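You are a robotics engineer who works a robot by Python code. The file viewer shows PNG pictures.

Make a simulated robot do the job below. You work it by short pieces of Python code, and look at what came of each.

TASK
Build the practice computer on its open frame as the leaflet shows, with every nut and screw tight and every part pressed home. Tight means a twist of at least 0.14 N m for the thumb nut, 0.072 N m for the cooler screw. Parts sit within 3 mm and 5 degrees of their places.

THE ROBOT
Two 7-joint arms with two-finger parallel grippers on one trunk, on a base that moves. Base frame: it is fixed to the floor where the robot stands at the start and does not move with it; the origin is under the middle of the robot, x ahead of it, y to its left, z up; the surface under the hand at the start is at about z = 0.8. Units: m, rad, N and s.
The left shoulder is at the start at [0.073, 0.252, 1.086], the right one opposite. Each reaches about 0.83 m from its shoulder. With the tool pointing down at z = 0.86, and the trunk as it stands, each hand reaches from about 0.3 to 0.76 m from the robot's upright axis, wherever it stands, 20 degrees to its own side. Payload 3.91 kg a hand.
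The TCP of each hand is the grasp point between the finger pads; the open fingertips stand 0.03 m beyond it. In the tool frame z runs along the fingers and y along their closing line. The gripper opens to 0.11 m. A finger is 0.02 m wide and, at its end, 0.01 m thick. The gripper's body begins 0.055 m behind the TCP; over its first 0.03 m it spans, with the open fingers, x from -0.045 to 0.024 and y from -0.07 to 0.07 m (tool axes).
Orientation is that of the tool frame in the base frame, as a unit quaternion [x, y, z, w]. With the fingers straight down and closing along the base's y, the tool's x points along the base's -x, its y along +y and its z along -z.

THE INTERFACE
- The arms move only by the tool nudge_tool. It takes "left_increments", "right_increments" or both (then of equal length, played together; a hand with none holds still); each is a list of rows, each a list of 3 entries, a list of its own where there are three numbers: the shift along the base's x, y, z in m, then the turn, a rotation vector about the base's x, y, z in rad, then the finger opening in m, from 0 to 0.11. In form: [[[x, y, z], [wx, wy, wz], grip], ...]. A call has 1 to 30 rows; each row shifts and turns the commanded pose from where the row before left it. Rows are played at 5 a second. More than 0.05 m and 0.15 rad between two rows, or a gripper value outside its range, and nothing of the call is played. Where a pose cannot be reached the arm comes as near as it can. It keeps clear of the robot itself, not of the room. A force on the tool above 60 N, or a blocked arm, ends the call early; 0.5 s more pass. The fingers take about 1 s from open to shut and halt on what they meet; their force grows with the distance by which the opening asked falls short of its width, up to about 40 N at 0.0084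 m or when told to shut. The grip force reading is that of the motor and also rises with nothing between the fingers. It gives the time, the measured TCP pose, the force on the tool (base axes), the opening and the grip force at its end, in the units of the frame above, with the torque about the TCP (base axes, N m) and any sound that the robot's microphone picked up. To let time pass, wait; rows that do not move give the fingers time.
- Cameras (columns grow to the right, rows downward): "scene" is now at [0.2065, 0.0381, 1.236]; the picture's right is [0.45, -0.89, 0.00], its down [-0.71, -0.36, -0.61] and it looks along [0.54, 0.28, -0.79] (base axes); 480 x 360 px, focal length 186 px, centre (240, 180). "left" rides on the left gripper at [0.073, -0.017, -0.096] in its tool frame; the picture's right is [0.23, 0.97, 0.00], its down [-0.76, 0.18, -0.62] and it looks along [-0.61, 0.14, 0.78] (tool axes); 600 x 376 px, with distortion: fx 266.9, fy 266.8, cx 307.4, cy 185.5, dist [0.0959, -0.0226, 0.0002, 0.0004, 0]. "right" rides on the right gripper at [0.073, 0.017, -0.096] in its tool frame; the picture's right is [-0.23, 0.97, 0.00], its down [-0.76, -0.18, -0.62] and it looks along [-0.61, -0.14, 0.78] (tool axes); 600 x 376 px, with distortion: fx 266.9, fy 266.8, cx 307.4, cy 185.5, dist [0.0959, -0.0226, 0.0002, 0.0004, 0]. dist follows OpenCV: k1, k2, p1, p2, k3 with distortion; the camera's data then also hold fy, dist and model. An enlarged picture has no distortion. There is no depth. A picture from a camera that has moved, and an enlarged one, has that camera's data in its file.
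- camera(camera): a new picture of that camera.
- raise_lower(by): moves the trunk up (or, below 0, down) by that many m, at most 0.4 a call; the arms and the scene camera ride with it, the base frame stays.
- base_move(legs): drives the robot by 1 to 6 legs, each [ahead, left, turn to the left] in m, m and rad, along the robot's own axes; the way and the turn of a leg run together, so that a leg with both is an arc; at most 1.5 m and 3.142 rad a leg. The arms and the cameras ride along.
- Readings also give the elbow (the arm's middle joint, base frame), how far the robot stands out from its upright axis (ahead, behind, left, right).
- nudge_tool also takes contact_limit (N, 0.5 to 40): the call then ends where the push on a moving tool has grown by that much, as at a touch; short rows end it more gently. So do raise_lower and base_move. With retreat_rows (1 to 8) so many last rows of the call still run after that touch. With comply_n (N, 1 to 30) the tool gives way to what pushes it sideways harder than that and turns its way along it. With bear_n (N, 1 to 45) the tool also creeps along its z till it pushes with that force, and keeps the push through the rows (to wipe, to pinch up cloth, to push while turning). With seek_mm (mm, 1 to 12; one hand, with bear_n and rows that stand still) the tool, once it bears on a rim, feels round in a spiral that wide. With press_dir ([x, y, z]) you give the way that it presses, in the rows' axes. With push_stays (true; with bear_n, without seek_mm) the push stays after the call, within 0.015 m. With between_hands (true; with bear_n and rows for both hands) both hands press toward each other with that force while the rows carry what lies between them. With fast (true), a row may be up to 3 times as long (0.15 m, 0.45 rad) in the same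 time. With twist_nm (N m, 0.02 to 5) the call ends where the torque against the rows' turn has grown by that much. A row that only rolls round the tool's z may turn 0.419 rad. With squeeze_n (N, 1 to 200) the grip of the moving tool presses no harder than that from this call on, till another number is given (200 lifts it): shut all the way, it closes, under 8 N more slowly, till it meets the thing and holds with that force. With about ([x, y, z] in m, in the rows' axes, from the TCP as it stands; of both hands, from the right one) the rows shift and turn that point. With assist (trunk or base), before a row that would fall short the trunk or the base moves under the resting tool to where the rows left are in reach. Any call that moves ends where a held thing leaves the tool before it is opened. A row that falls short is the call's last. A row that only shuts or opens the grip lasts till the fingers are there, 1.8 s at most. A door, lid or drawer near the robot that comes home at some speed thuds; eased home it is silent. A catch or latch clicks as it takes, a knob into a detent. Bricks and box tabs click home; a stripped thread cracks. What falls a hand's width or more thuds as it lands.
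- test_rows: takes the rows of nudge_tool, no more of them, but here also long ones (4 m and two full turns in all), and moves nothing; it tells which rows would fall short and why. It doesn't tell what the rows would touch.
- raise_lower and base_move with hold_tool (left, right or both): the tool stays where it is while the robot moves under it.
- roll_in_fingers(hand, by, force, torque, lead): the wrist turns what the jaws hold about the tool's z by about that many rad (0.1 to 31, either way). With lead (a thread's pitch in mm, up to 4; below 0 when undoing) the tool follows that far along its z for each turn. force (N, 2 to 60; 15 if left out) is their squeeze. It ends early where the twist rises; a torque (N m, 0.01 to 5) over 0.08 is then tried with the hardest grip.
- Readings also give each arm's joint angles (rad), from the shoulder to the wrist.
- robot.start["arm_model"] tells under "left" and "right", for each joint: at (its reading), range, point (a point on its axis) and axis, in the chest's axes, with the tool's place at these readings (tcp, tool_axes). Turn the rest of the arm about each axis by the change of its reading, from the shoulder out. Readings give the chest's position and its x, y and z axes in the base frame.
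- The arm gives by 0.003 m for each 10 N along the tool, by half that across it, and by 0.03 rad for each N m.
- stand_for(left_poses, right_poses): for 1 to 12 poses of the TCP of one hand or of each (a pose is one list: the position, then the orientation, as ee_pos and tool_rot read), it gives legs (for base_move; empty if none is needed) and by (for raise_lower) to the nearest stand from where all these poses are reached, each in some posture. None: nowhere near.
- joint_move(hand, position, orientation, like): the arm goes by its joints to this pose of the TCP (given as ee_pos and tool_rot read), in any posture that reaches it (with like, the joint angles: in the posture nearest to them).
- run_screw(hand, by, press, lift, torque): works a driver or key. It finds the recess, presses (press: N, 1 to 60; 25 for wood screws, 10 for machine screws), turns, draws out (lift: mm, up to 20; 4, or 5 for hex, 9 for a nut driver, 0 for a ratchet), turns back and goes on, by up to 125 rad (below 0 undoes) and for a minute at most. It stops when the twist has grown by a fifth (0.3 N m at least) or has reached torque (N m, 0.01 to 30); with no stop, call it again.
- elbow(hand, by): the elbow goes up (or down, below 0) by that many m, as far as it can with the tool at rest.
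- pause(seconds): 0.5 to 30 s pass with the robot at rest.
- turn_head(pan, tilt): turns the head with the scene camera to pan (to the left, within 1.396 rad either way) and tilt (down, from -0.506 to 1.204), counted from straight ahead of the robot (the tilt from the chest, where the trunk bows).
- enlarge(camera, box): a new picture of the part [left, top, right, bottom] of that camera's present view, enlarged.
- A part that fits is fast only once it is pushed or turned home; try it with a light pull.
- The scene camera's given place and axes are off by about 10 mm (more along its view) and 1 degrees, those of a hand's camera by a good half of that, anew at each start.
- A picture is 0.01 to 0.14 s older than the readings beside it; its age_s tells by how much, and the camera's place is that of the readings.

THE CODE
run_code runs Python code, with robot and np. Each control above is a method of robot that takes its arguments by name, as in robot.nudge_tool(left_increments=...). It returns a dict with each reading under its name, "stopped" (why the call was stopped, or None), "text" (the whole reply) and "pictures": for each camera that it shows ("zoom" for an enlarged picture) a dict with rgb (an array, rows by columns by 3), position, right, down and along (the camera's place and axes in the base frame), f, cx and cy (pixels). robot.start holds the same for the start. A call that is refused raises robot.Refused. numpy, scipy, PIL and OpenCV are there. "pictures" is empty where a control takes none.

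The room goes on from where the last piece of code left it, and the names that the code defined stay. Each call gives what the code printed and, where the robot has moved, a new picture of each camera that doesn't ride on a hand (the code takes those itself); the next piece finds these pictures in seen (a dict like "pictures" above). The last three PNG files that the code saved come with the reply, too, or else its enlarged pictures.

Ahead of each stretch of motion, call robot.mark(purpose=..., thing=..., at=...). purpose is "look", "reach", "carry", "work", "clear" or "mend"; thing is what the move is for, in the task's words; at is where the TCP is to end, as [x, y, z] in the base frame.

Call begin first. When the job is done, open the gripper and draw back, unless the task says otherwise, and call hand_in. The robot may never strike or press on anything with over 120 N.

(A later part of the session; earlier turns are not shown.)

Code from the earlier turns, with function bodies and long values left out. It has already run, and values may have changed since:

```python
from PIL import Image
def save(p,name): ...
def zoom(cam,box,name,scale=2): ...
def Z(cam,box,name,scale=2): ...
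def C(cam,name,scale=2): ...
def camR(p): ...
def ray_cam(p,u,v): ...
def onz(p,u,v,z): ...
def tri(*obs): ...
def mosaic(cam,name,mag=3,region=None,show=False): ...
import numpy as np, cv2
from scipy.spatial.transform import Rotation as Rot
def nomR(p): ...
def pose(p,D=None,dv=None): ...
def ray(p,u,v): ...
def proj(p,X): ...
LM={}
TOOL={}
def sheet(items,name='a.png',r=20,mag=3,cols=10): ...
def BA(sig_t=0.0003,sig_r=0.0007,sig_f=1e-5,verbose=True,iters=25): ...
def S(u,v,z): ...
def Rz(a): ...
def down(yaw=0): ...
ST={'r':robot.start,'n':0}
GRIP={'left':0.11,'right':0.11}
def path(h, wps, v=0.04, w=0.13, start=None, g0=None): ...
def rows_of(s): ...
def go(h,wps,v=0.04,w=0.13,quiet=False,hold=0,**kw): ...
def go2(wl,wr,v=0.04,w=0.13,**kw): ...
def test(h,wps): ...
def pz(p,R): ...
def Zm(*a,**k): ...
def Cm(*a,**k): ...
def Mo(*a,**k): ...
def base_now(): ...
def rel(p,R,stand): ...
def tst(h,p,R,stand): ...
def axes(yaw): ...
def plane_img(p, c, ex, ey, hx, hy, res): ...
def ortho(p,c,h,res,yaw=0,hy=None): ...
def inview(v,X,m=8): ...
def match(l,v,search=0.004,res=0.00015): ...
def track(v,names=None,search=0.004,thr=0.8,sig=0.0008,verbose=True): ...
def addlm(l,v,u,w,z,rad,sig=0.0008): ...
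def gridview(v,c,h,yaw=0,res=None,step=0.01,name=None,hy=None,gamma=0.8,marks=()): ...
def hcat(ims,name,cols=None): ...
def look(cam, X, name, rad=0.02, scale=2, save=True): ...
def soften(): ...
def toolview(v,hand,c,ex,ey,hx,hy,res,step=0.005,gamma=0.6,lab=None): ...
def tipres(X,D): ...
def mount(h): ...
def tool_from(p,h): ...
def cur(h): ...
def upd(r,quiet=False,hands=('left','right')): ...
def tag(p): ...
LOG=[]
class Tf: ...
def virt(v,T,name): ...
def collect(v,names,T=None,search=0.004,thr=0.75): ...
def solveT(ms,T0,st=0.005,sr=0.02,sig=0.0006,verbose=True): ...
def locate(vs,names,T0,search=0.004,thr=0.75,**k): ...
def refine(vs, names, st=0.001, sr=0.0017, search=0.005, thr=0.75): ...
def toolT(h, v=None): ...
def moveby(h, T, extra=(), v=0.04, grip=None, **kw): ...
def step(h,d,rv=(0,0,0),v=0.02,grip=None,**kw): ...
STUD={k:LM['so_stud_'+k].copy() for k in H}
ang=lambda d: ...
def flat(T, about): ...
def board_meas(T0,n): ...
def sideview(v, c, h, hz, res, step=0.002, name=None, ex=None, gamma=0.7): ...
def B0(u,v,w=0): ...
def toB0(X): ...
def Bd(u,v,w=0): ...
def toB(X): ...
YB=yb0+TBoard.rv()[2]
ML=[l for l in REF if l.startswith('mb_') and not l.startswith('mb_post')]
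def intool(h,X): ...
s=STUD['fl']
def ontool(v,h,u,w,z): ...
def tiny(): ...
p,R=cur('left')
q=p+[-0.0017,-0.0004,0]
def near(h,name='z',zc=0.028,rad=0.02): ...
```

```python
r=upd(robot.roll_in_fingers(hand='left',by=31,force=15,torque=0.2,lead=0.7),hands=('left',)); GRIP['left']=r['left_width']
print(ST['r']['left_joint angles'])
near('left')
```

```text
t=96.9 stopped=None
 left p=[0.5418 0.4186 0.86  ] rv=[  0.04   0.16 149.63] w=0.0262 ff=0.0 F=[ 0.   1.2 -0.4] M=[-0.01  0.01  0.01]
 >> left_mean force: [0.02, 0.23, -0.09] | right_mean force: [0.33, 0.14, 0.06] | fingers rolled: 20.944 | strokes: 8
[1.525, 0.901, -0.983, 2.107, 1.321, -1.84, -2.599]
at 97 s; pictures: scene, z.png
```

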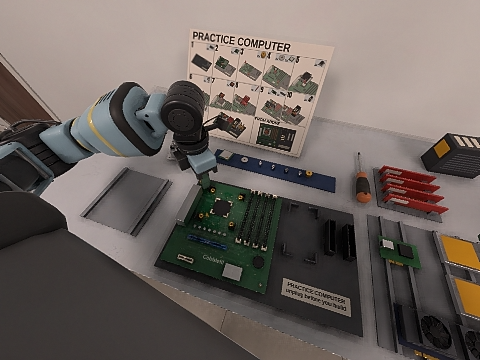

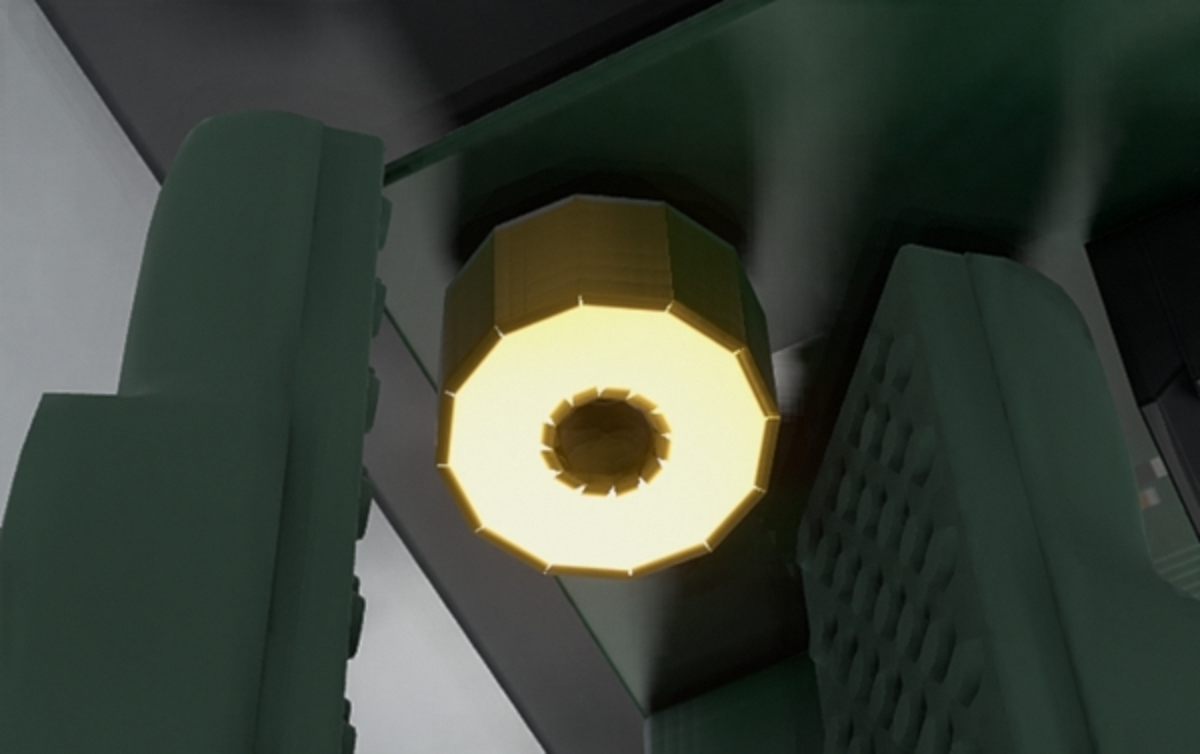

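```python
r=upd(robot.roll_in_fingers(hand='left',by=20,force=15,torque=0.2,lead=0.7),hands=('left',)); GRIP['left']=r['left_width']
print(ST['r']['left_joint angles']); print([k for k in r if k not in robot.start])
near('left')
```

```text
t=128.9 stopped=the twist at the wrist rose to the torque asked for
 left p=[0.5426 0.4181 0.8599] rv=[ -0.64  -0.67 -80.84] w=0.0268 ff=0.0 F=[-0.4  0.   0.5] M=[ 0.02 -0.01  0.01]
 >> left_mean force: [0.29, 0.17, 0.17] | right_mean force: [0.13, 0.26, 0.01] | fingers rolled: 3.91 | strokes: 4 | stopped: the twist at the wrist rose to the torque asked for
[1.367, 0.826, -0.777, 2.108, 1.244, -1.955, -0.387]
['left_mean force', 'right_mean force', 'fingers rolled', 'strokes']
at 129 s; pictures: scene, z.png
```

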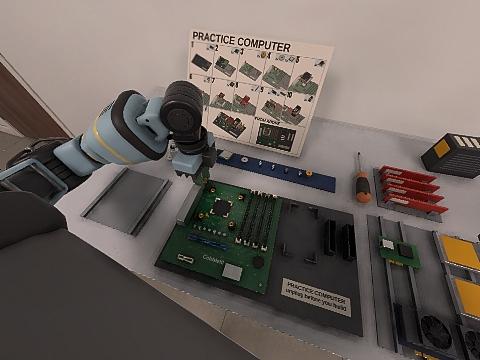

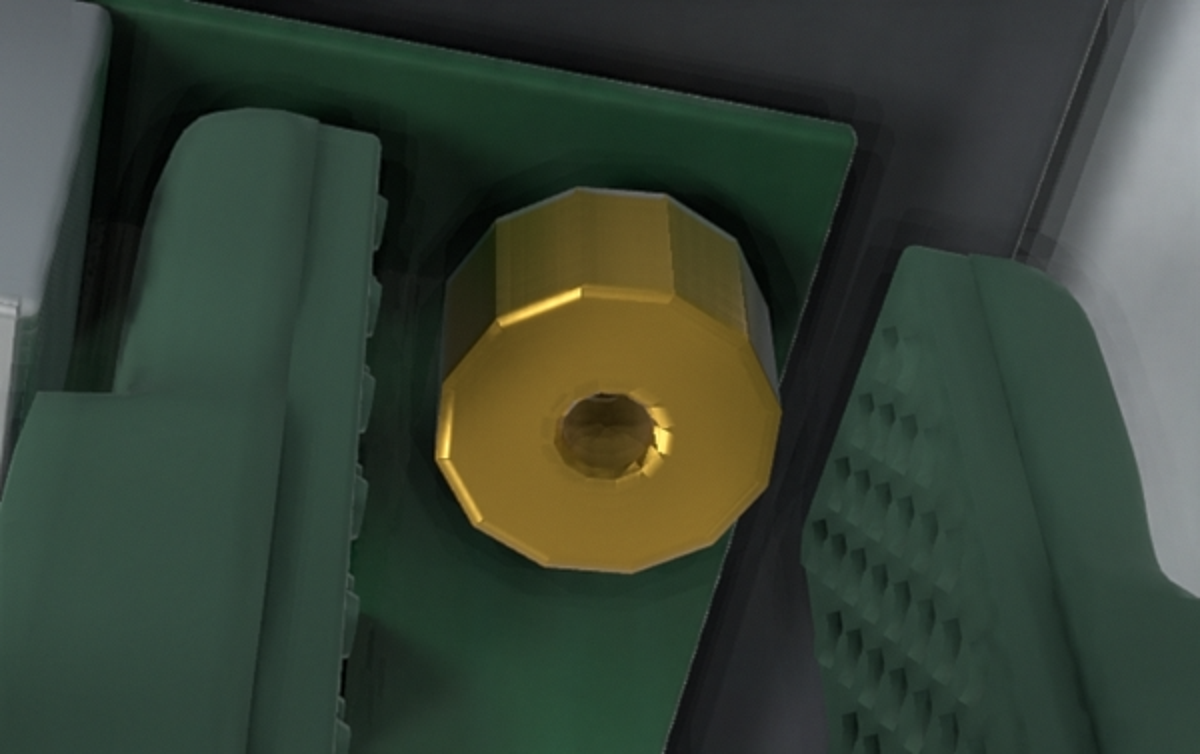

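```python
n1=LM['nut1'].copy()
gridview('r_nut',n1,0.035,0,res=0.0001,step=0.005,name='a',gamma=0.6)
print(test('left',[([0.55,0.41,0.90],None,None),([n1[0],n1[1],0.88],down(-55),None),([n1[0],n1[1],0.837],down(-55),None),([n1[0],n1[1],0.89],down(-55),None),([0.387,0.184,0.89],down(10),None),([0.387,0.184,0.86],down(10),None)]))
```

```text
every row is in reach
at 129 s; pictures: scene, a.png
```

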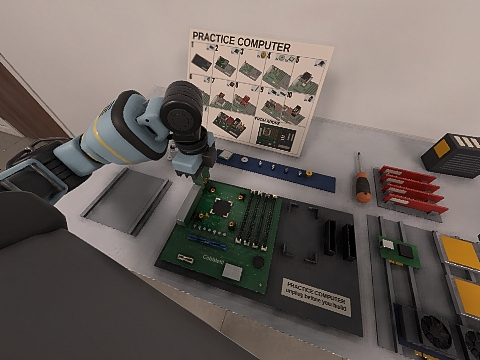

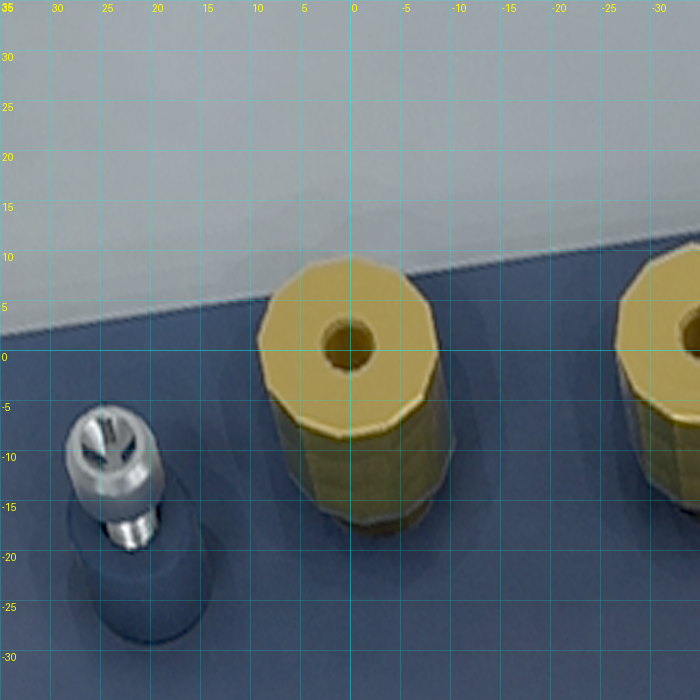

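```python
p,R=cur('left')
robot.mark(purpose='reach',thing='thumb nut',at=[n1[0],n1[1],0.8375])
r=go('left',[(p+[0,0,0.03],None,0.028,0.012),(p+[0.03,-0.04,0.045],down(-75),None,0.03),([n1[0]-0.01,n1[1]+0.012,0.88],down(-48),None),([n1[0],n1[1],0.858],None,None,0.012)])
look('left',n1,'z',0.03)
```

```text
t=132.4 stopped=None
 left p=[0.7173 0.168  0.8572] rv=[  0.18   0.04 -47.83] w=0.0277 ff=0.1 F=[0.2 0.4 0.4] M=[0.   0.01 0.01]
 err [-1.1 -0.  -0.8] [ 0.18 -0.03  0.17]
at 132 s; pictures: scene, z.png
```

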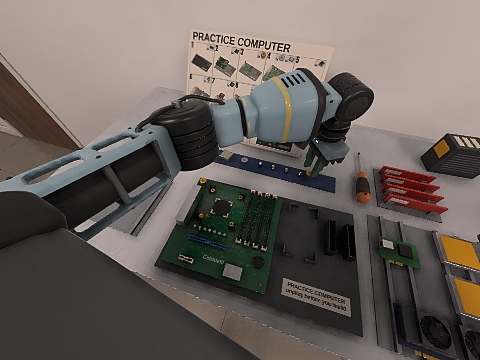

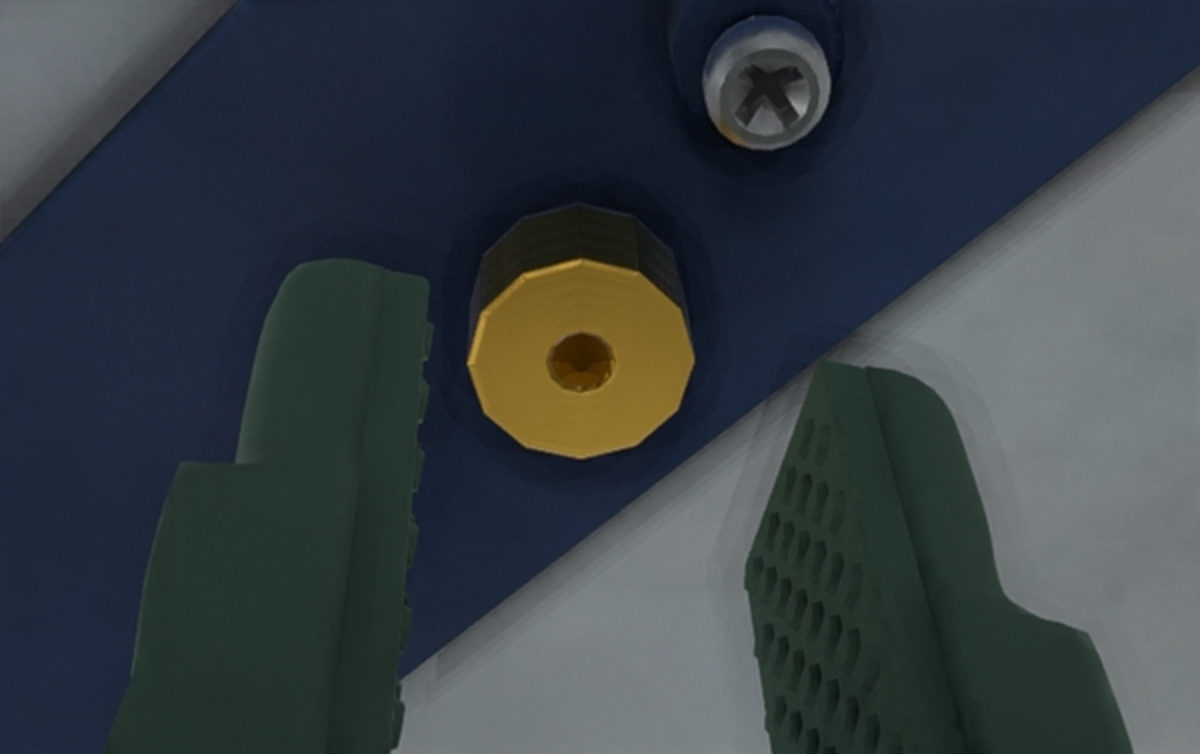

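```python
def bysize(v,a,b,size,z0):
    f=lambda z:np.linalg.norm(onz(v,*a,z)-onz(v,*b,z)); z1=z0+0.001; return z0+(size-f(z0))*(z1-z0)/(f(z1)-f(z0))
zz=bysize('z',(468,364),(695,358),0.01783,0.816); print(zz)
zz=(zz+2*0.8162)/3; a=onz('z',581,362,zz); print(a,intool('left',a))
r=go('left',[(a+[0,0,0.0215],None,0.026,0.007)])
near('left',rad=0.02)
```

```text
0.8169173924242791
[0.7166 0.1676 0.8164] [ 0.1482 -0.904  40.7626]
t=133.5 stopped=None
 left p=[0.7185 0.1684 0.8395] rv=[  0.2    0.12 -47.85] w=0.0261 ff=0.0 F=[ 0.   0.5 -0.8] M=[0.01 0.01 0.01]
 err [1.9 0.7 1.6] [ 0.05  0.06 -0.02]
at 133 s; pictures: scene, z.png
```

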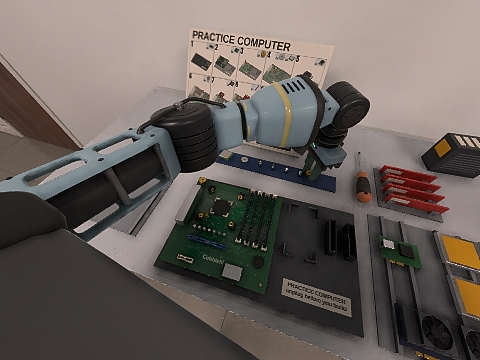

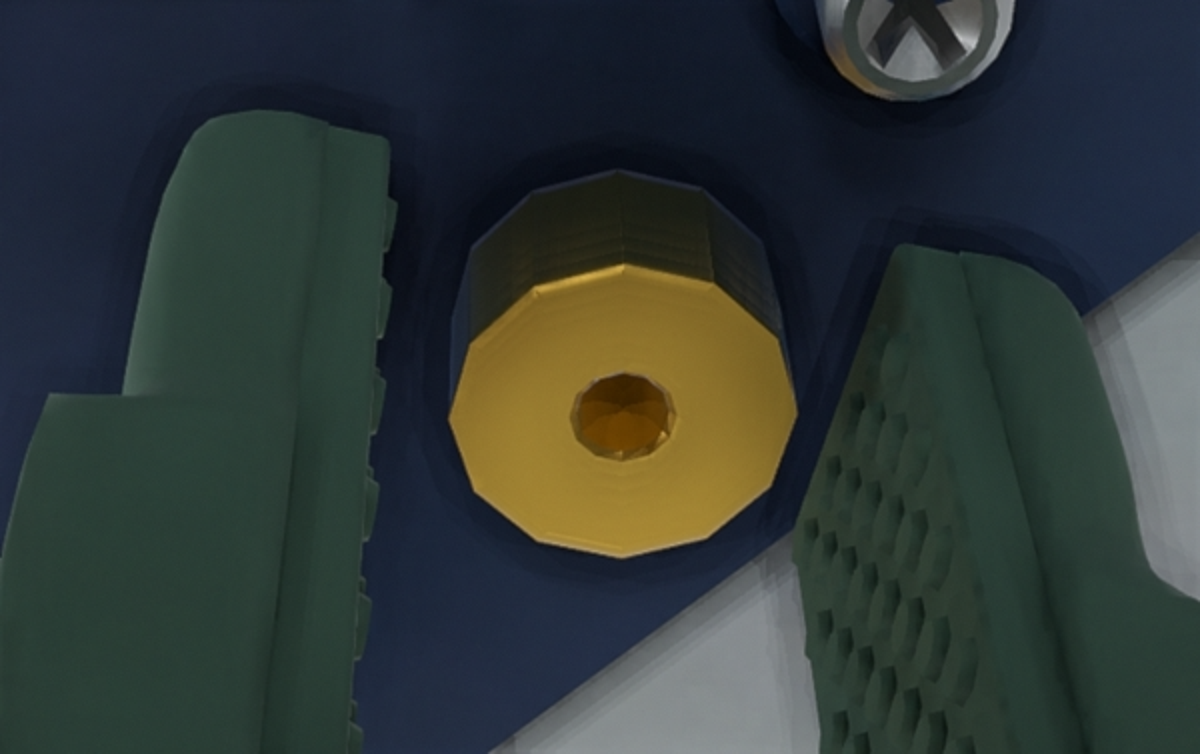

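```python
zz=bysize('z',(449,419),(798,412),0.0180,0.817); a=onz('z',623,416,zz); print(zz,intool('left',a), intool('left',onz('z',623,416,cur('left')[0][2]-0.0216)))
r=go('left',[(None,None,0.0)],squeeze_n=25)
s=STUD['nr']; robot.mark(purpose='carry',thing='thumb nut',at=[s[0],s[1],0.864])
p,R=cur('left')
r=go('left',[(p+[0,0,0.02],None,None,0.01),(p+[-0.03,0.0,0.055],None,None,0.03),([s[0]+0.02,s[1],0.892],down(YB),None),([s[0],s[1],0.879],None,None,0.01)])
near('left',rad=0.02,zc=0.035); look('scene',s+[0,0,0.02],'zs',0.02)
```

```text
0.8163126934419654 [ 0.8253  0.7107 23.1962] [ 1.8217  0.4049 21.607 ]
t=134.4 stopped=None
 left p=[0.7184 0.1683 0.8394] rv=[  0.2    0.11 -47.87] w=0.0171 ff=22.7 F=[ 0.2  0.3 -0.5] M=[ 0.   -0.02 -0.01]
 >> left_mean force: [0.09, -0.1, 0.36] | right_mean force: [-0.02, -0.11, -0.04]
 err [-0.1 -0.  -0.1] [-0.   -0.01 -0.02]
t=137.9 stopped=None
 left p=[0.3862 0.1835 0.8779] rv=[ 0.   -0.35 10.54] w=0.0171 ff=22.2 F=[ 0.4  1.1 -0.2] M=[ 0.   -0.01 -0.01]
 err [-1.  -0.5 -1.1] [ 0.04 -0.35 -0.23]
at 138 s; pictures: scene, z.png, zs.png
```

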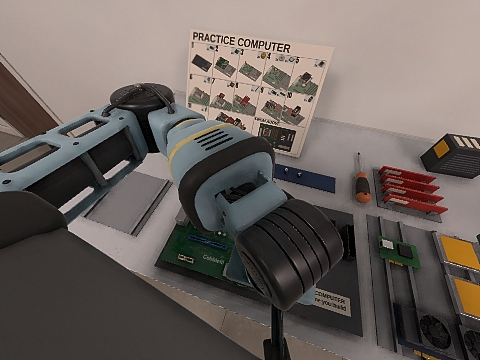

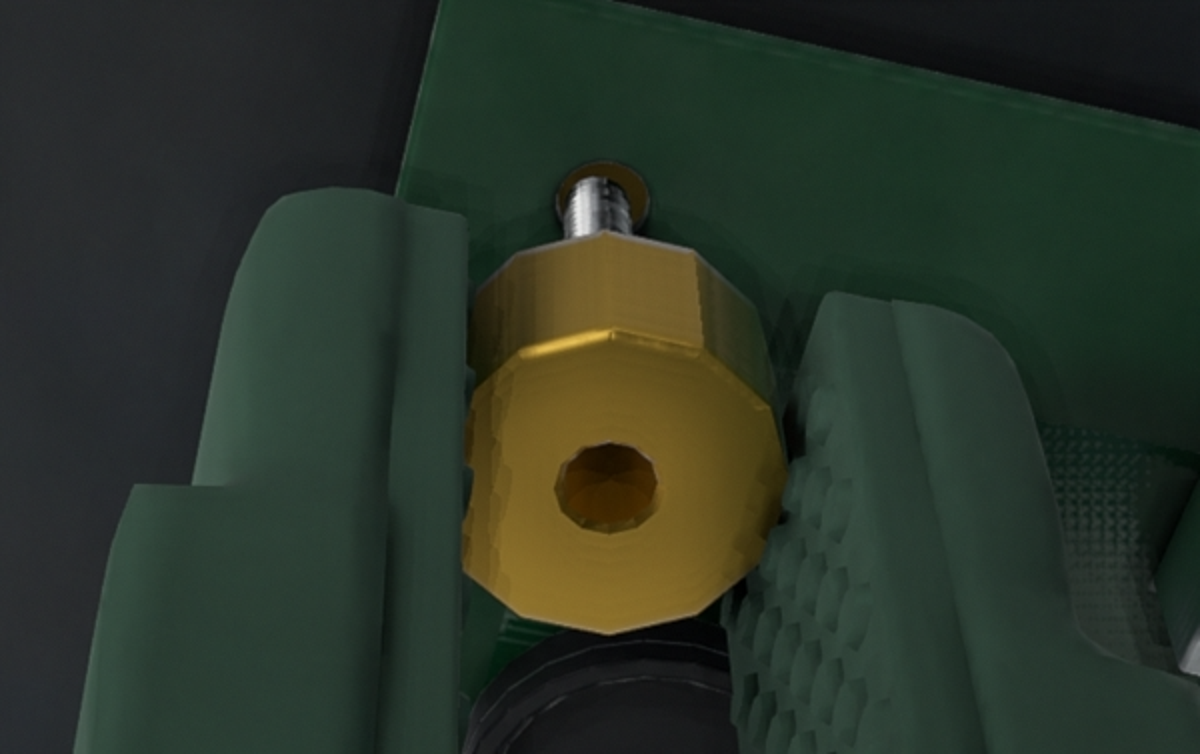

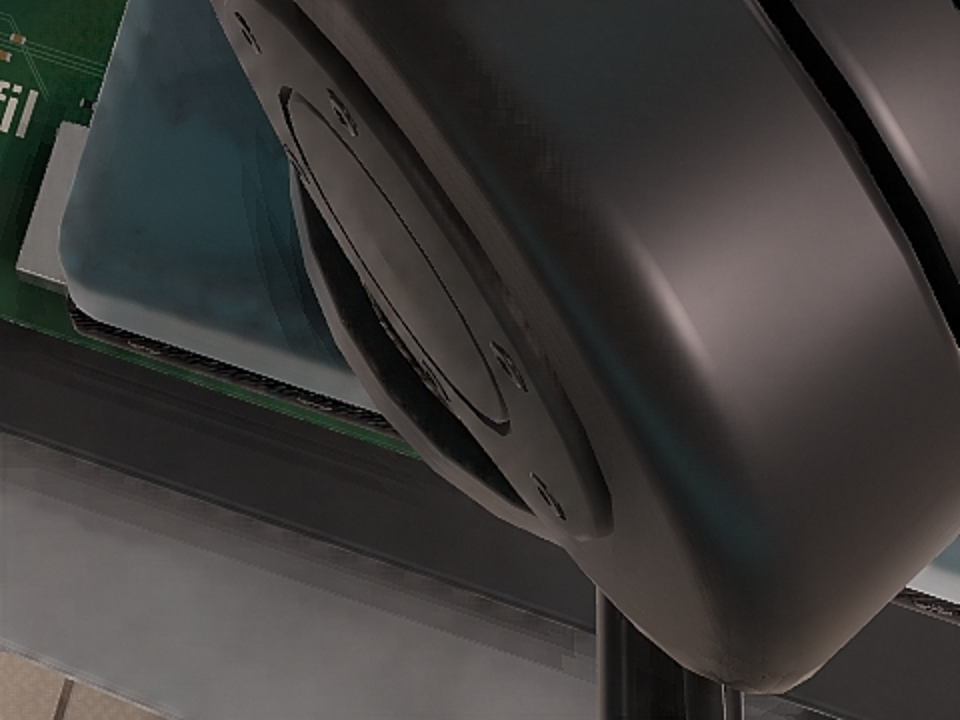

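```python
Mo('left','Lb',3,(250,0,600,240)); refine(['Lb'],ML,thr=0.7)
o,d=ray('z',598,177); f=onz('z',598,177,0.8209); dd=d[:2]/np.linalg.norm(d[:2]); sb=f[:2]+0.0019*dd
nt=ontool('z','left',607,488,0.0228); print(toolT('left').inv()(nt)*1000,np.linalg.norm(ontool('z','left',610,330,0.0233)-ontool('z','left',608,635,0.0228)))
print(sb,nt,(sb-nt[:2])*1000,onz('z',603,201,0.8226),toolT('left').t); tiny()
```

```text
refine 21:left n 1 med 0.04 out [] [-0.   0.2  0.2  0.2 -0.   0.1]
[ 0.8353 -0.1684 22.8   ] 0.017684634093611786
[0.3878 0.185 ] [0.3855 0.1834 0.8553] [2.3396 1.521 ] [0.3866 0.1846 0.8226] [0.3861 0.1837 0.8781]
at 138 s; pictures: tiny.png
```

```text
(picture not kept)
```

```python
p,R=cur('left'); q=p+[0.0021,0.0013,0]
r=go('left',[(q+[0,0,-0.004],None,None,0.002),(q+[0,0,-0.019],None,None,0.0015)],contact_limit=3)
near('left',rad=0.02,zc=0.035); print([l for l in ST['r']['text'].split('\n') if 'allow' in l])
```

```text
t=139.9 stopped=stopped in row 8 (left hand): the force on the tool changed by as much as was asked; the commanded pose now lies on the row's line, as far along as the tool got
 left p=[0.387  0.1831 0.8684] rv=[-0.05 -0.45 10.6 ] w=0.0171 ff=21.8 F=[-0.7 -0.1 -0.9] M=[ 0.01  0.   -0.03]
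 >> stopped in row 8 (left hand): the force on the tool changed by as much as was asked; the commanded pose now lies on the row's line, as far along as the tool got
 err [-1.3 -1.7  9.5] [-0.04 -0.1   0.06]
["left joints allow a turn about the tool's z of: [5.236, -0.698]"]
at 140 s; pictures: scene, z.png
```

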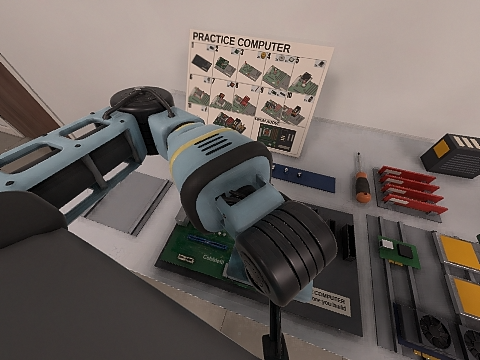

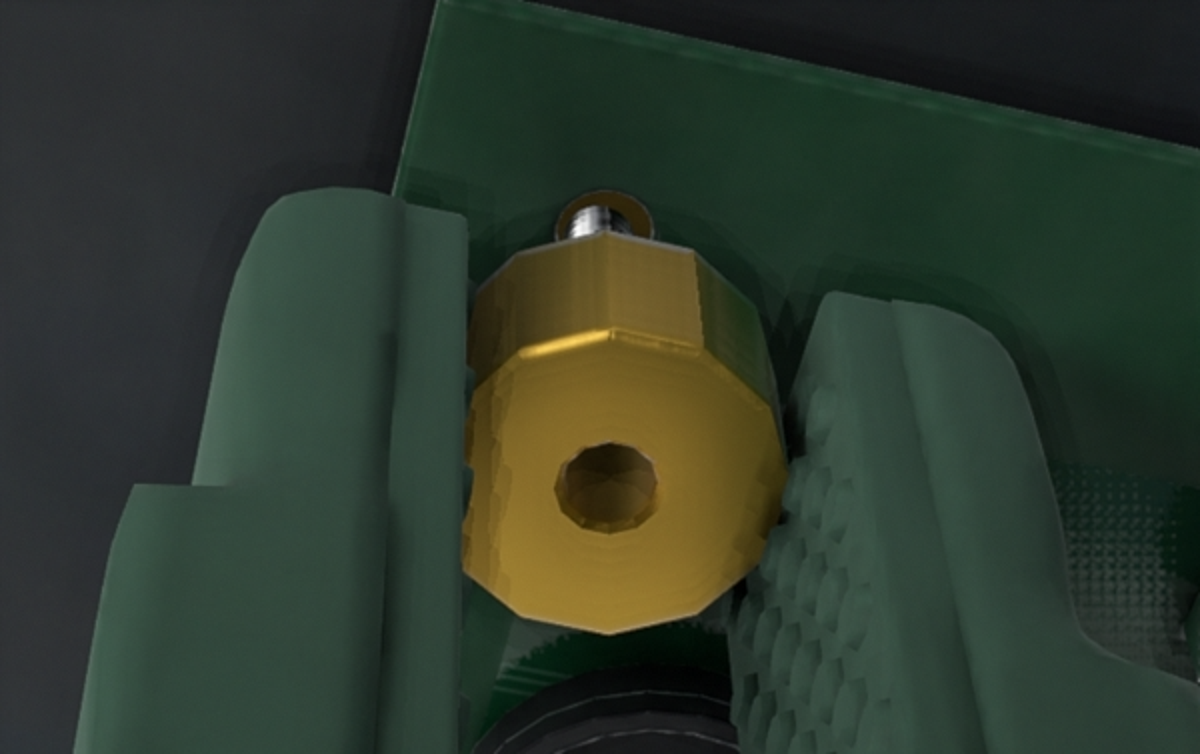

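```python
o,d=ray('z',598,206); f=onz('z',598,206,0.8209); dd=d[:2]/np.linalg.norm(d[:2]); sb=f[:2]+0.0019*dd
nt=ontool('z','left',607,488,0.0232); print(sb,nt,(sb-nt[:2])*1000,toolT('left').t,ST['r']['left_ee_pos'])
# true height from the board's corner and hole
Zm('left',[150,0,450,188],'z2'); 
hcat([gridview('z2',Bd(10,20),0.035,YB,res=0.0001,step=0.005),gridview('mL0',Bd(10,20),0.035,YB,res=0.0001,step=0.005)],'a')
```

```text
[0.3859 0.1827] [0.3866 0.1829 0.8452] [-0.7227 -0.181 ] [0.387  0.1831 0.8684] [0.3869, 0.1851, 0.8701]
at 140 s; pictures: z2.png, a.png
```

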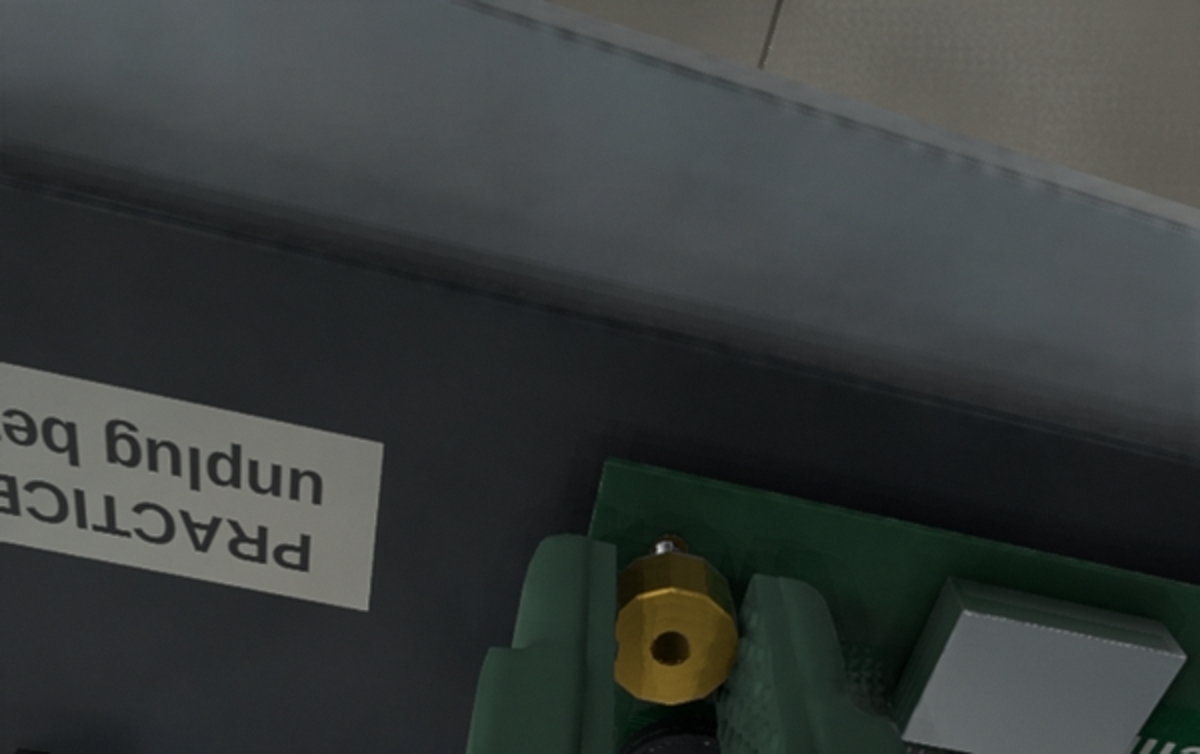

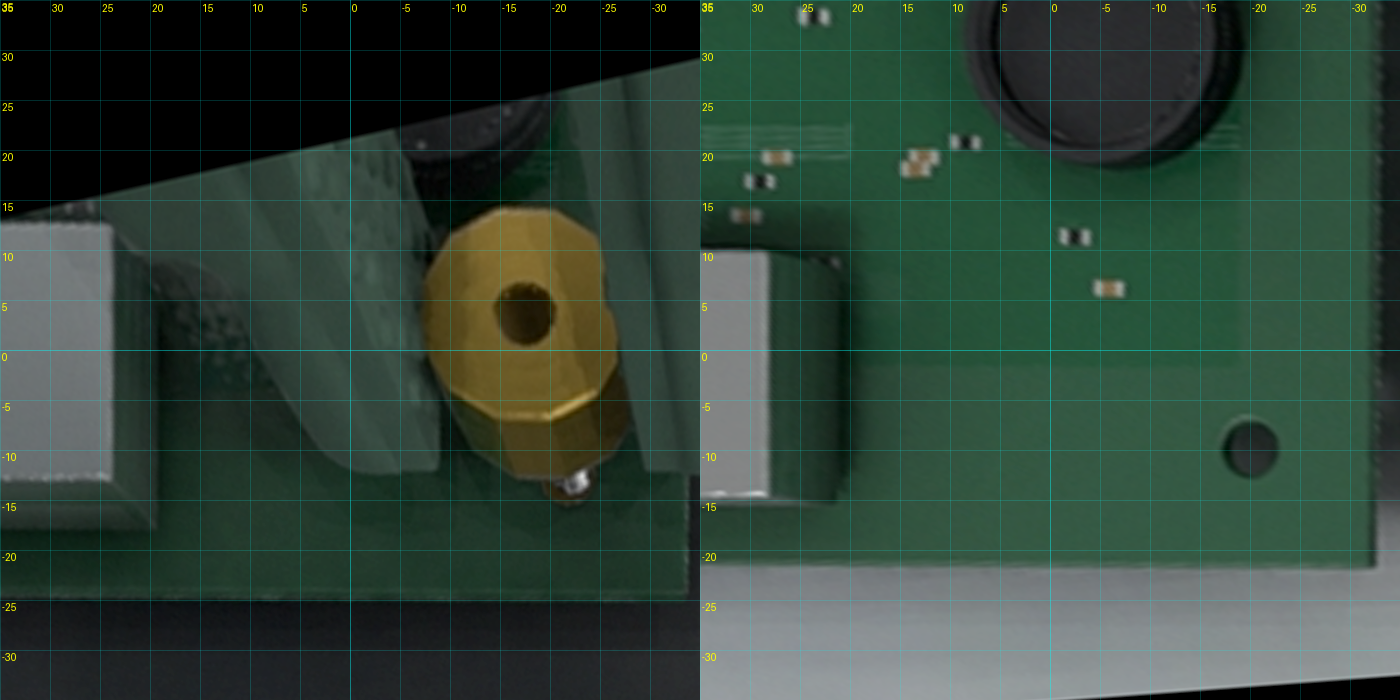

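```python
robot.mark(purpose='work',thing='thumb nut',at=[s[0],s[1],0.861])
r=upd(robot.nudge_tool(left_increments=[[[0,0,0],[0,0,0],0.0]]+[[[0,0,0],[0,0,-0.35],0.0]]*5,bear_n=3),hands=('left',))
print(ST['r']['left_ee_pos']); near('left',rad=0.02)
print(np.array([l[2] for l in LOG if l[1]=='left']).std(0)*1000,np.array([l[2] for l in LOG if l[1]=='left']).mean(0)*1000,np.array([l[3] for l in LOG if l[1]=='left']).std(0)*1000,np.array([l[3] for l in LOG if l[1]=='left']).mean(0)*1000)
```

```text
t=141.9 stopped=None
 left p=[0.3864 0.1833 0.8642] rv=[ -0.43  -0.11 -89.77] w=0.0171 ff=21.9 F=[-2.9 -1.   2. ] M=[-0.06  0.12  0.02]
[0.3859, 0.1827, 0.8653]
[0.7917 1.3144 0.7651] [ 0.7573  0.0066 -1.1679] [1.2672 1.4902 2.0292] [-0.2892 -0.3372  0.0545]
at 142 s; pictures: scene, z.png
```

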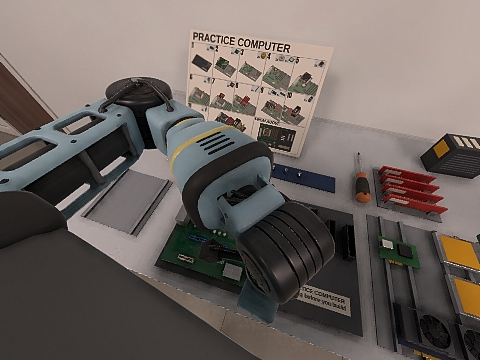

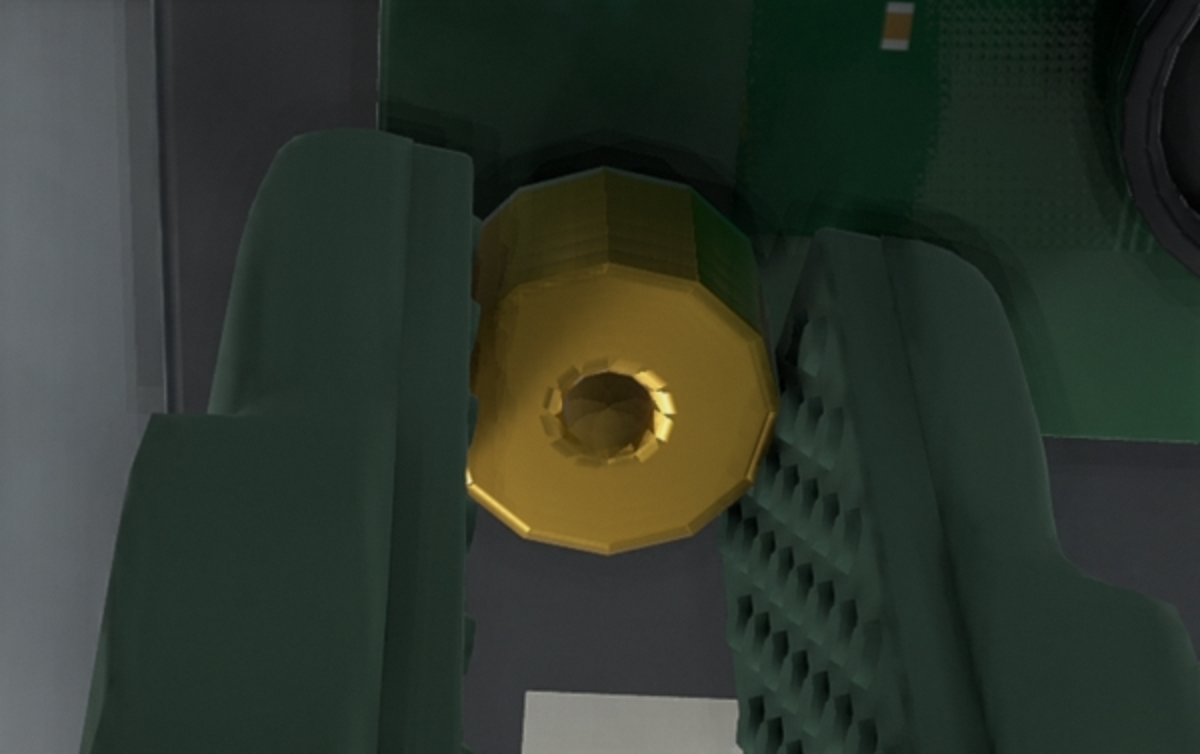

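```python
for i in range(2):
    r=upd(robot.roll_in_fingers(hand='left',by=31,force=15,torque=0.2,lead=0.7),hands=('left',)); GRIP['left']=r['left_width']
    if r['stopped'] or r['fingers rolled']<15: break
print(ST['r']['left_joint angles'],ST['r']['left_ee_pos'])
near('left')
```

```text
t=200.8 stopped=None
 left p=[0.3875 0.1843 0.8627] rv=[ 0.4   0.56 90.49] w=0.0281 ff=0.0 F=[-0.7 -0.5  0.5] M=[ 0.02 -0.01 -0.01]
 >> left_mean force: [-0.02, 0.26, 0.19] | right_mean force: [-0.01, 0.16, 0.23] | fingers rolled: 18.85 | strokes: 7
t=262.9 stopped=None
 left p=[0.386  0.1857 0.859 ] rv=[-0.41 -0.07 90.15] w=0.0280 ff=0.1 F=[0.4 0.8 0.9] M=[-0.02 -0.04  0.03]
 >> left_mean force: [0.17, 0.03, -0.19] | right_mean force: [0.11, -0.09, -0.09] | fingers rolled: 15.708 | strokes: 6
[1.888, 0.243, -1.538, 2.293, 1.393, -1.693, -2.669] [0.386, 0.1855, 0.8608]
at 263 s; pictures: scene, z.png
```

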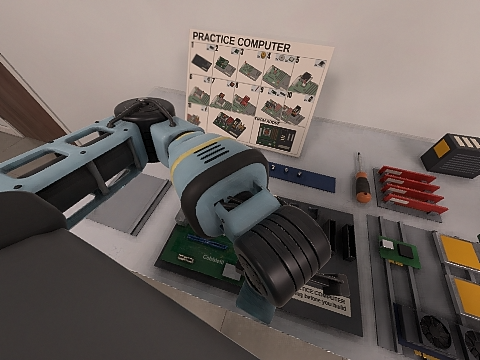

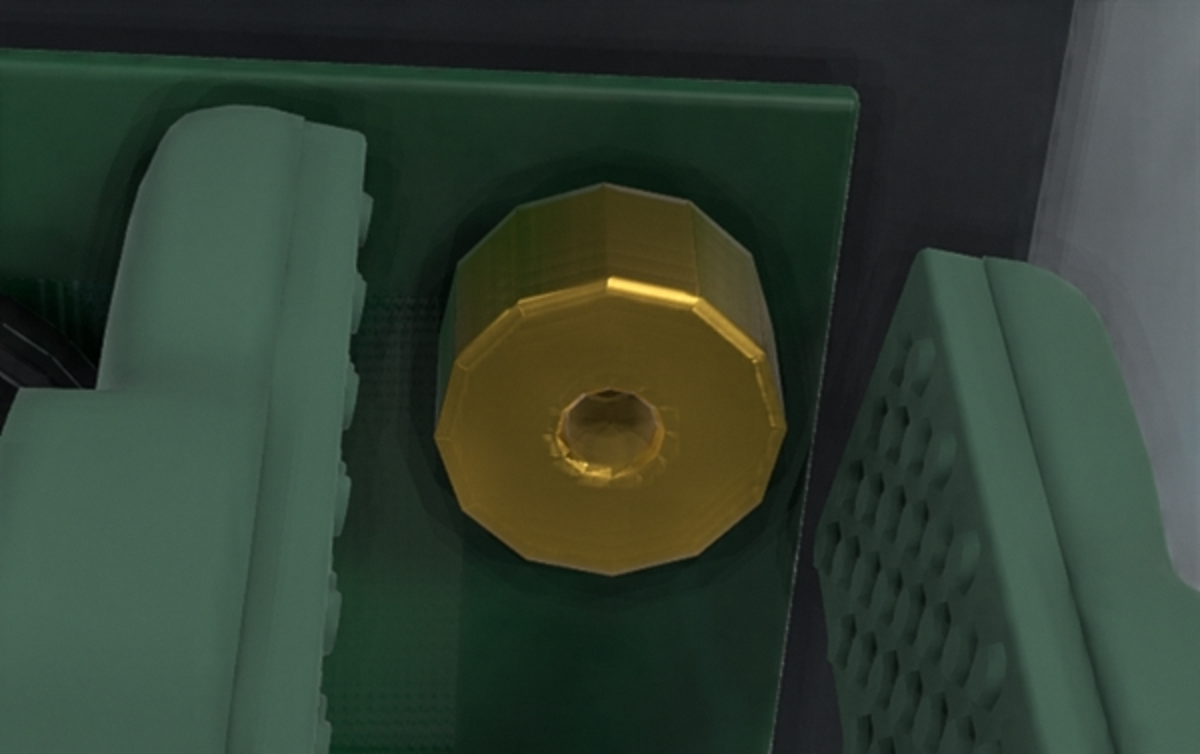

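```python
r=upd(robot.roll_in_fingers(hand='left',by=7,force=20,torque=0.2,lead=0.7),hands=('left',)); GRIP['left']=r['left_width']
print(ST['r']['left_joint angles'],ST['r']['left_ee_pos'])
near('left')
```

```text
t=281.1 stopped=the twist at the wrist rose to the torque asked for
 left p=[0.3874 0.1842 0.8588] rv=[  -0.1    -0.3  -117.35] w=0.0282 ff=0.0 F=[-0.4  0.8 -0.2] M=[ 0.01  0.02 -0.04]
 >> left_mean force: [-0.36, 0.06, 0.14] | right_mean force: [-0.1, -0.34, 0.11] | fingers rolled: 0.367 | strokes: 2 | stopped: the twist at the wrist rose to the torque asked for
[1.672, 0.22, -1.372, 2.292, 1.302, -1.909, -0.063] [0.3865, 0.1854, 0.8608]
at 281 s; pictures: scene, z.png
```

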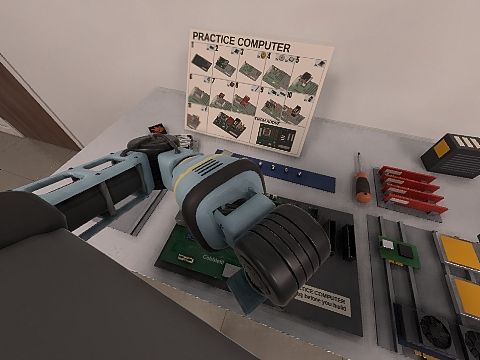

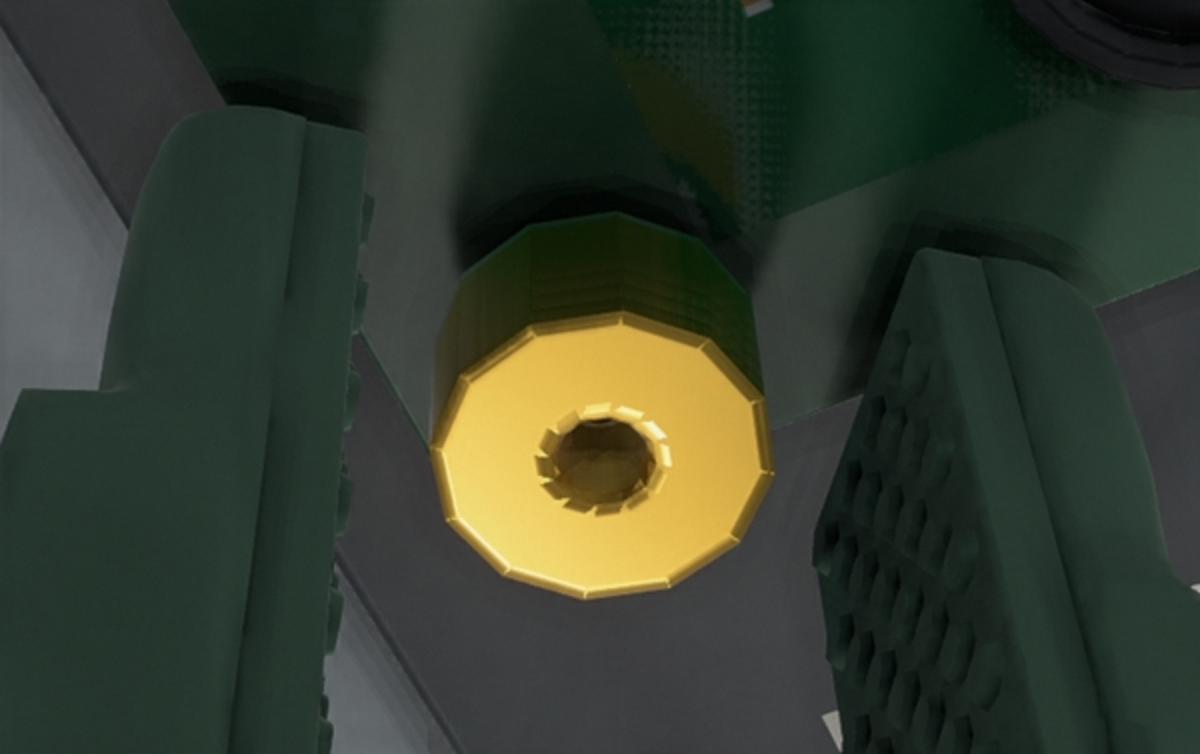

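```python
lib7=r'''
MEANOFF={'left':np.array([0.00076,0,-0.00117]),'right':np.array([0.0003,0,-0.0005])}
SHIFT={}
def cur(h):
    k=(str(ST['n']),h)
    if k not in TOOL:
        r=robot.camera(camera=h); p=r['pictures'][h]; tp,tR=tool_from(p,h); q=ST['r']
        Rq=Rot.from_quat(q[h+'_tool_rot']); R=Rot.from_matrix(tR); d=R.inv().apply(np.array(q[h+'_ee_pos'])-tp)
        LOG.append((ST['n'],h,d,(R.inv()*Rq).as_rotvec())); sh=0.5*R.apply(d-MEANOFF[h]); SHIFT[k]=sh; TOOL[k]=(tp+sh,tR)
    return TOOL[k][0].copy(),Rot.from_matrix(TOOL[k][1])
def tag(p):
    p['st']='%d:%s'%(ST['n'],p['cam'])
    if p['cam']!='scene':
        cur(p['cam']); p['position']=np.array(p['position'],float)+SHIFT.get((str(ST['n']),p['cam']),0)
    return p
'''
exec(lib7)
bt=LM['bat'].copy(); p,R=cur('left')
robot.mark(purpose='reach',thing='coin cell',at=[bt[0],bt[1],0.842])
wp=[(p+[0,0,0.03],None,0.03,0.012),(p+[0.05,0.03,0.05],down(-95),None,0.03),([bt[0]-0.015,bt[1]-0.01,0.90],down(YB),0.034),([bt[0],bt[1],0.875],None,None,0.012)]
print(test('left',wp))
r=go('left',wp,w=0.14)
look('left',bt,'z',0.035); look('scene',Bd(41,15),'zs',0.02); look('right',bt,'zr',0.02)
```

```text
every row is in reach
t=286.5 stopped=None
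 left p=[0.6815 0.3611 0.8769] rv=[ 0.08 -0.02 10.72] w=0.0330 ff=0.2 F=[ 0.1  0.2 -0.1] M=[-0.01  0.01  0.01]
 err [0.  0.8 1.9] [ 0.09 -0.01 -0.05]
at 287 s; pictures: scene, z.png, zs.png, zr.png
```

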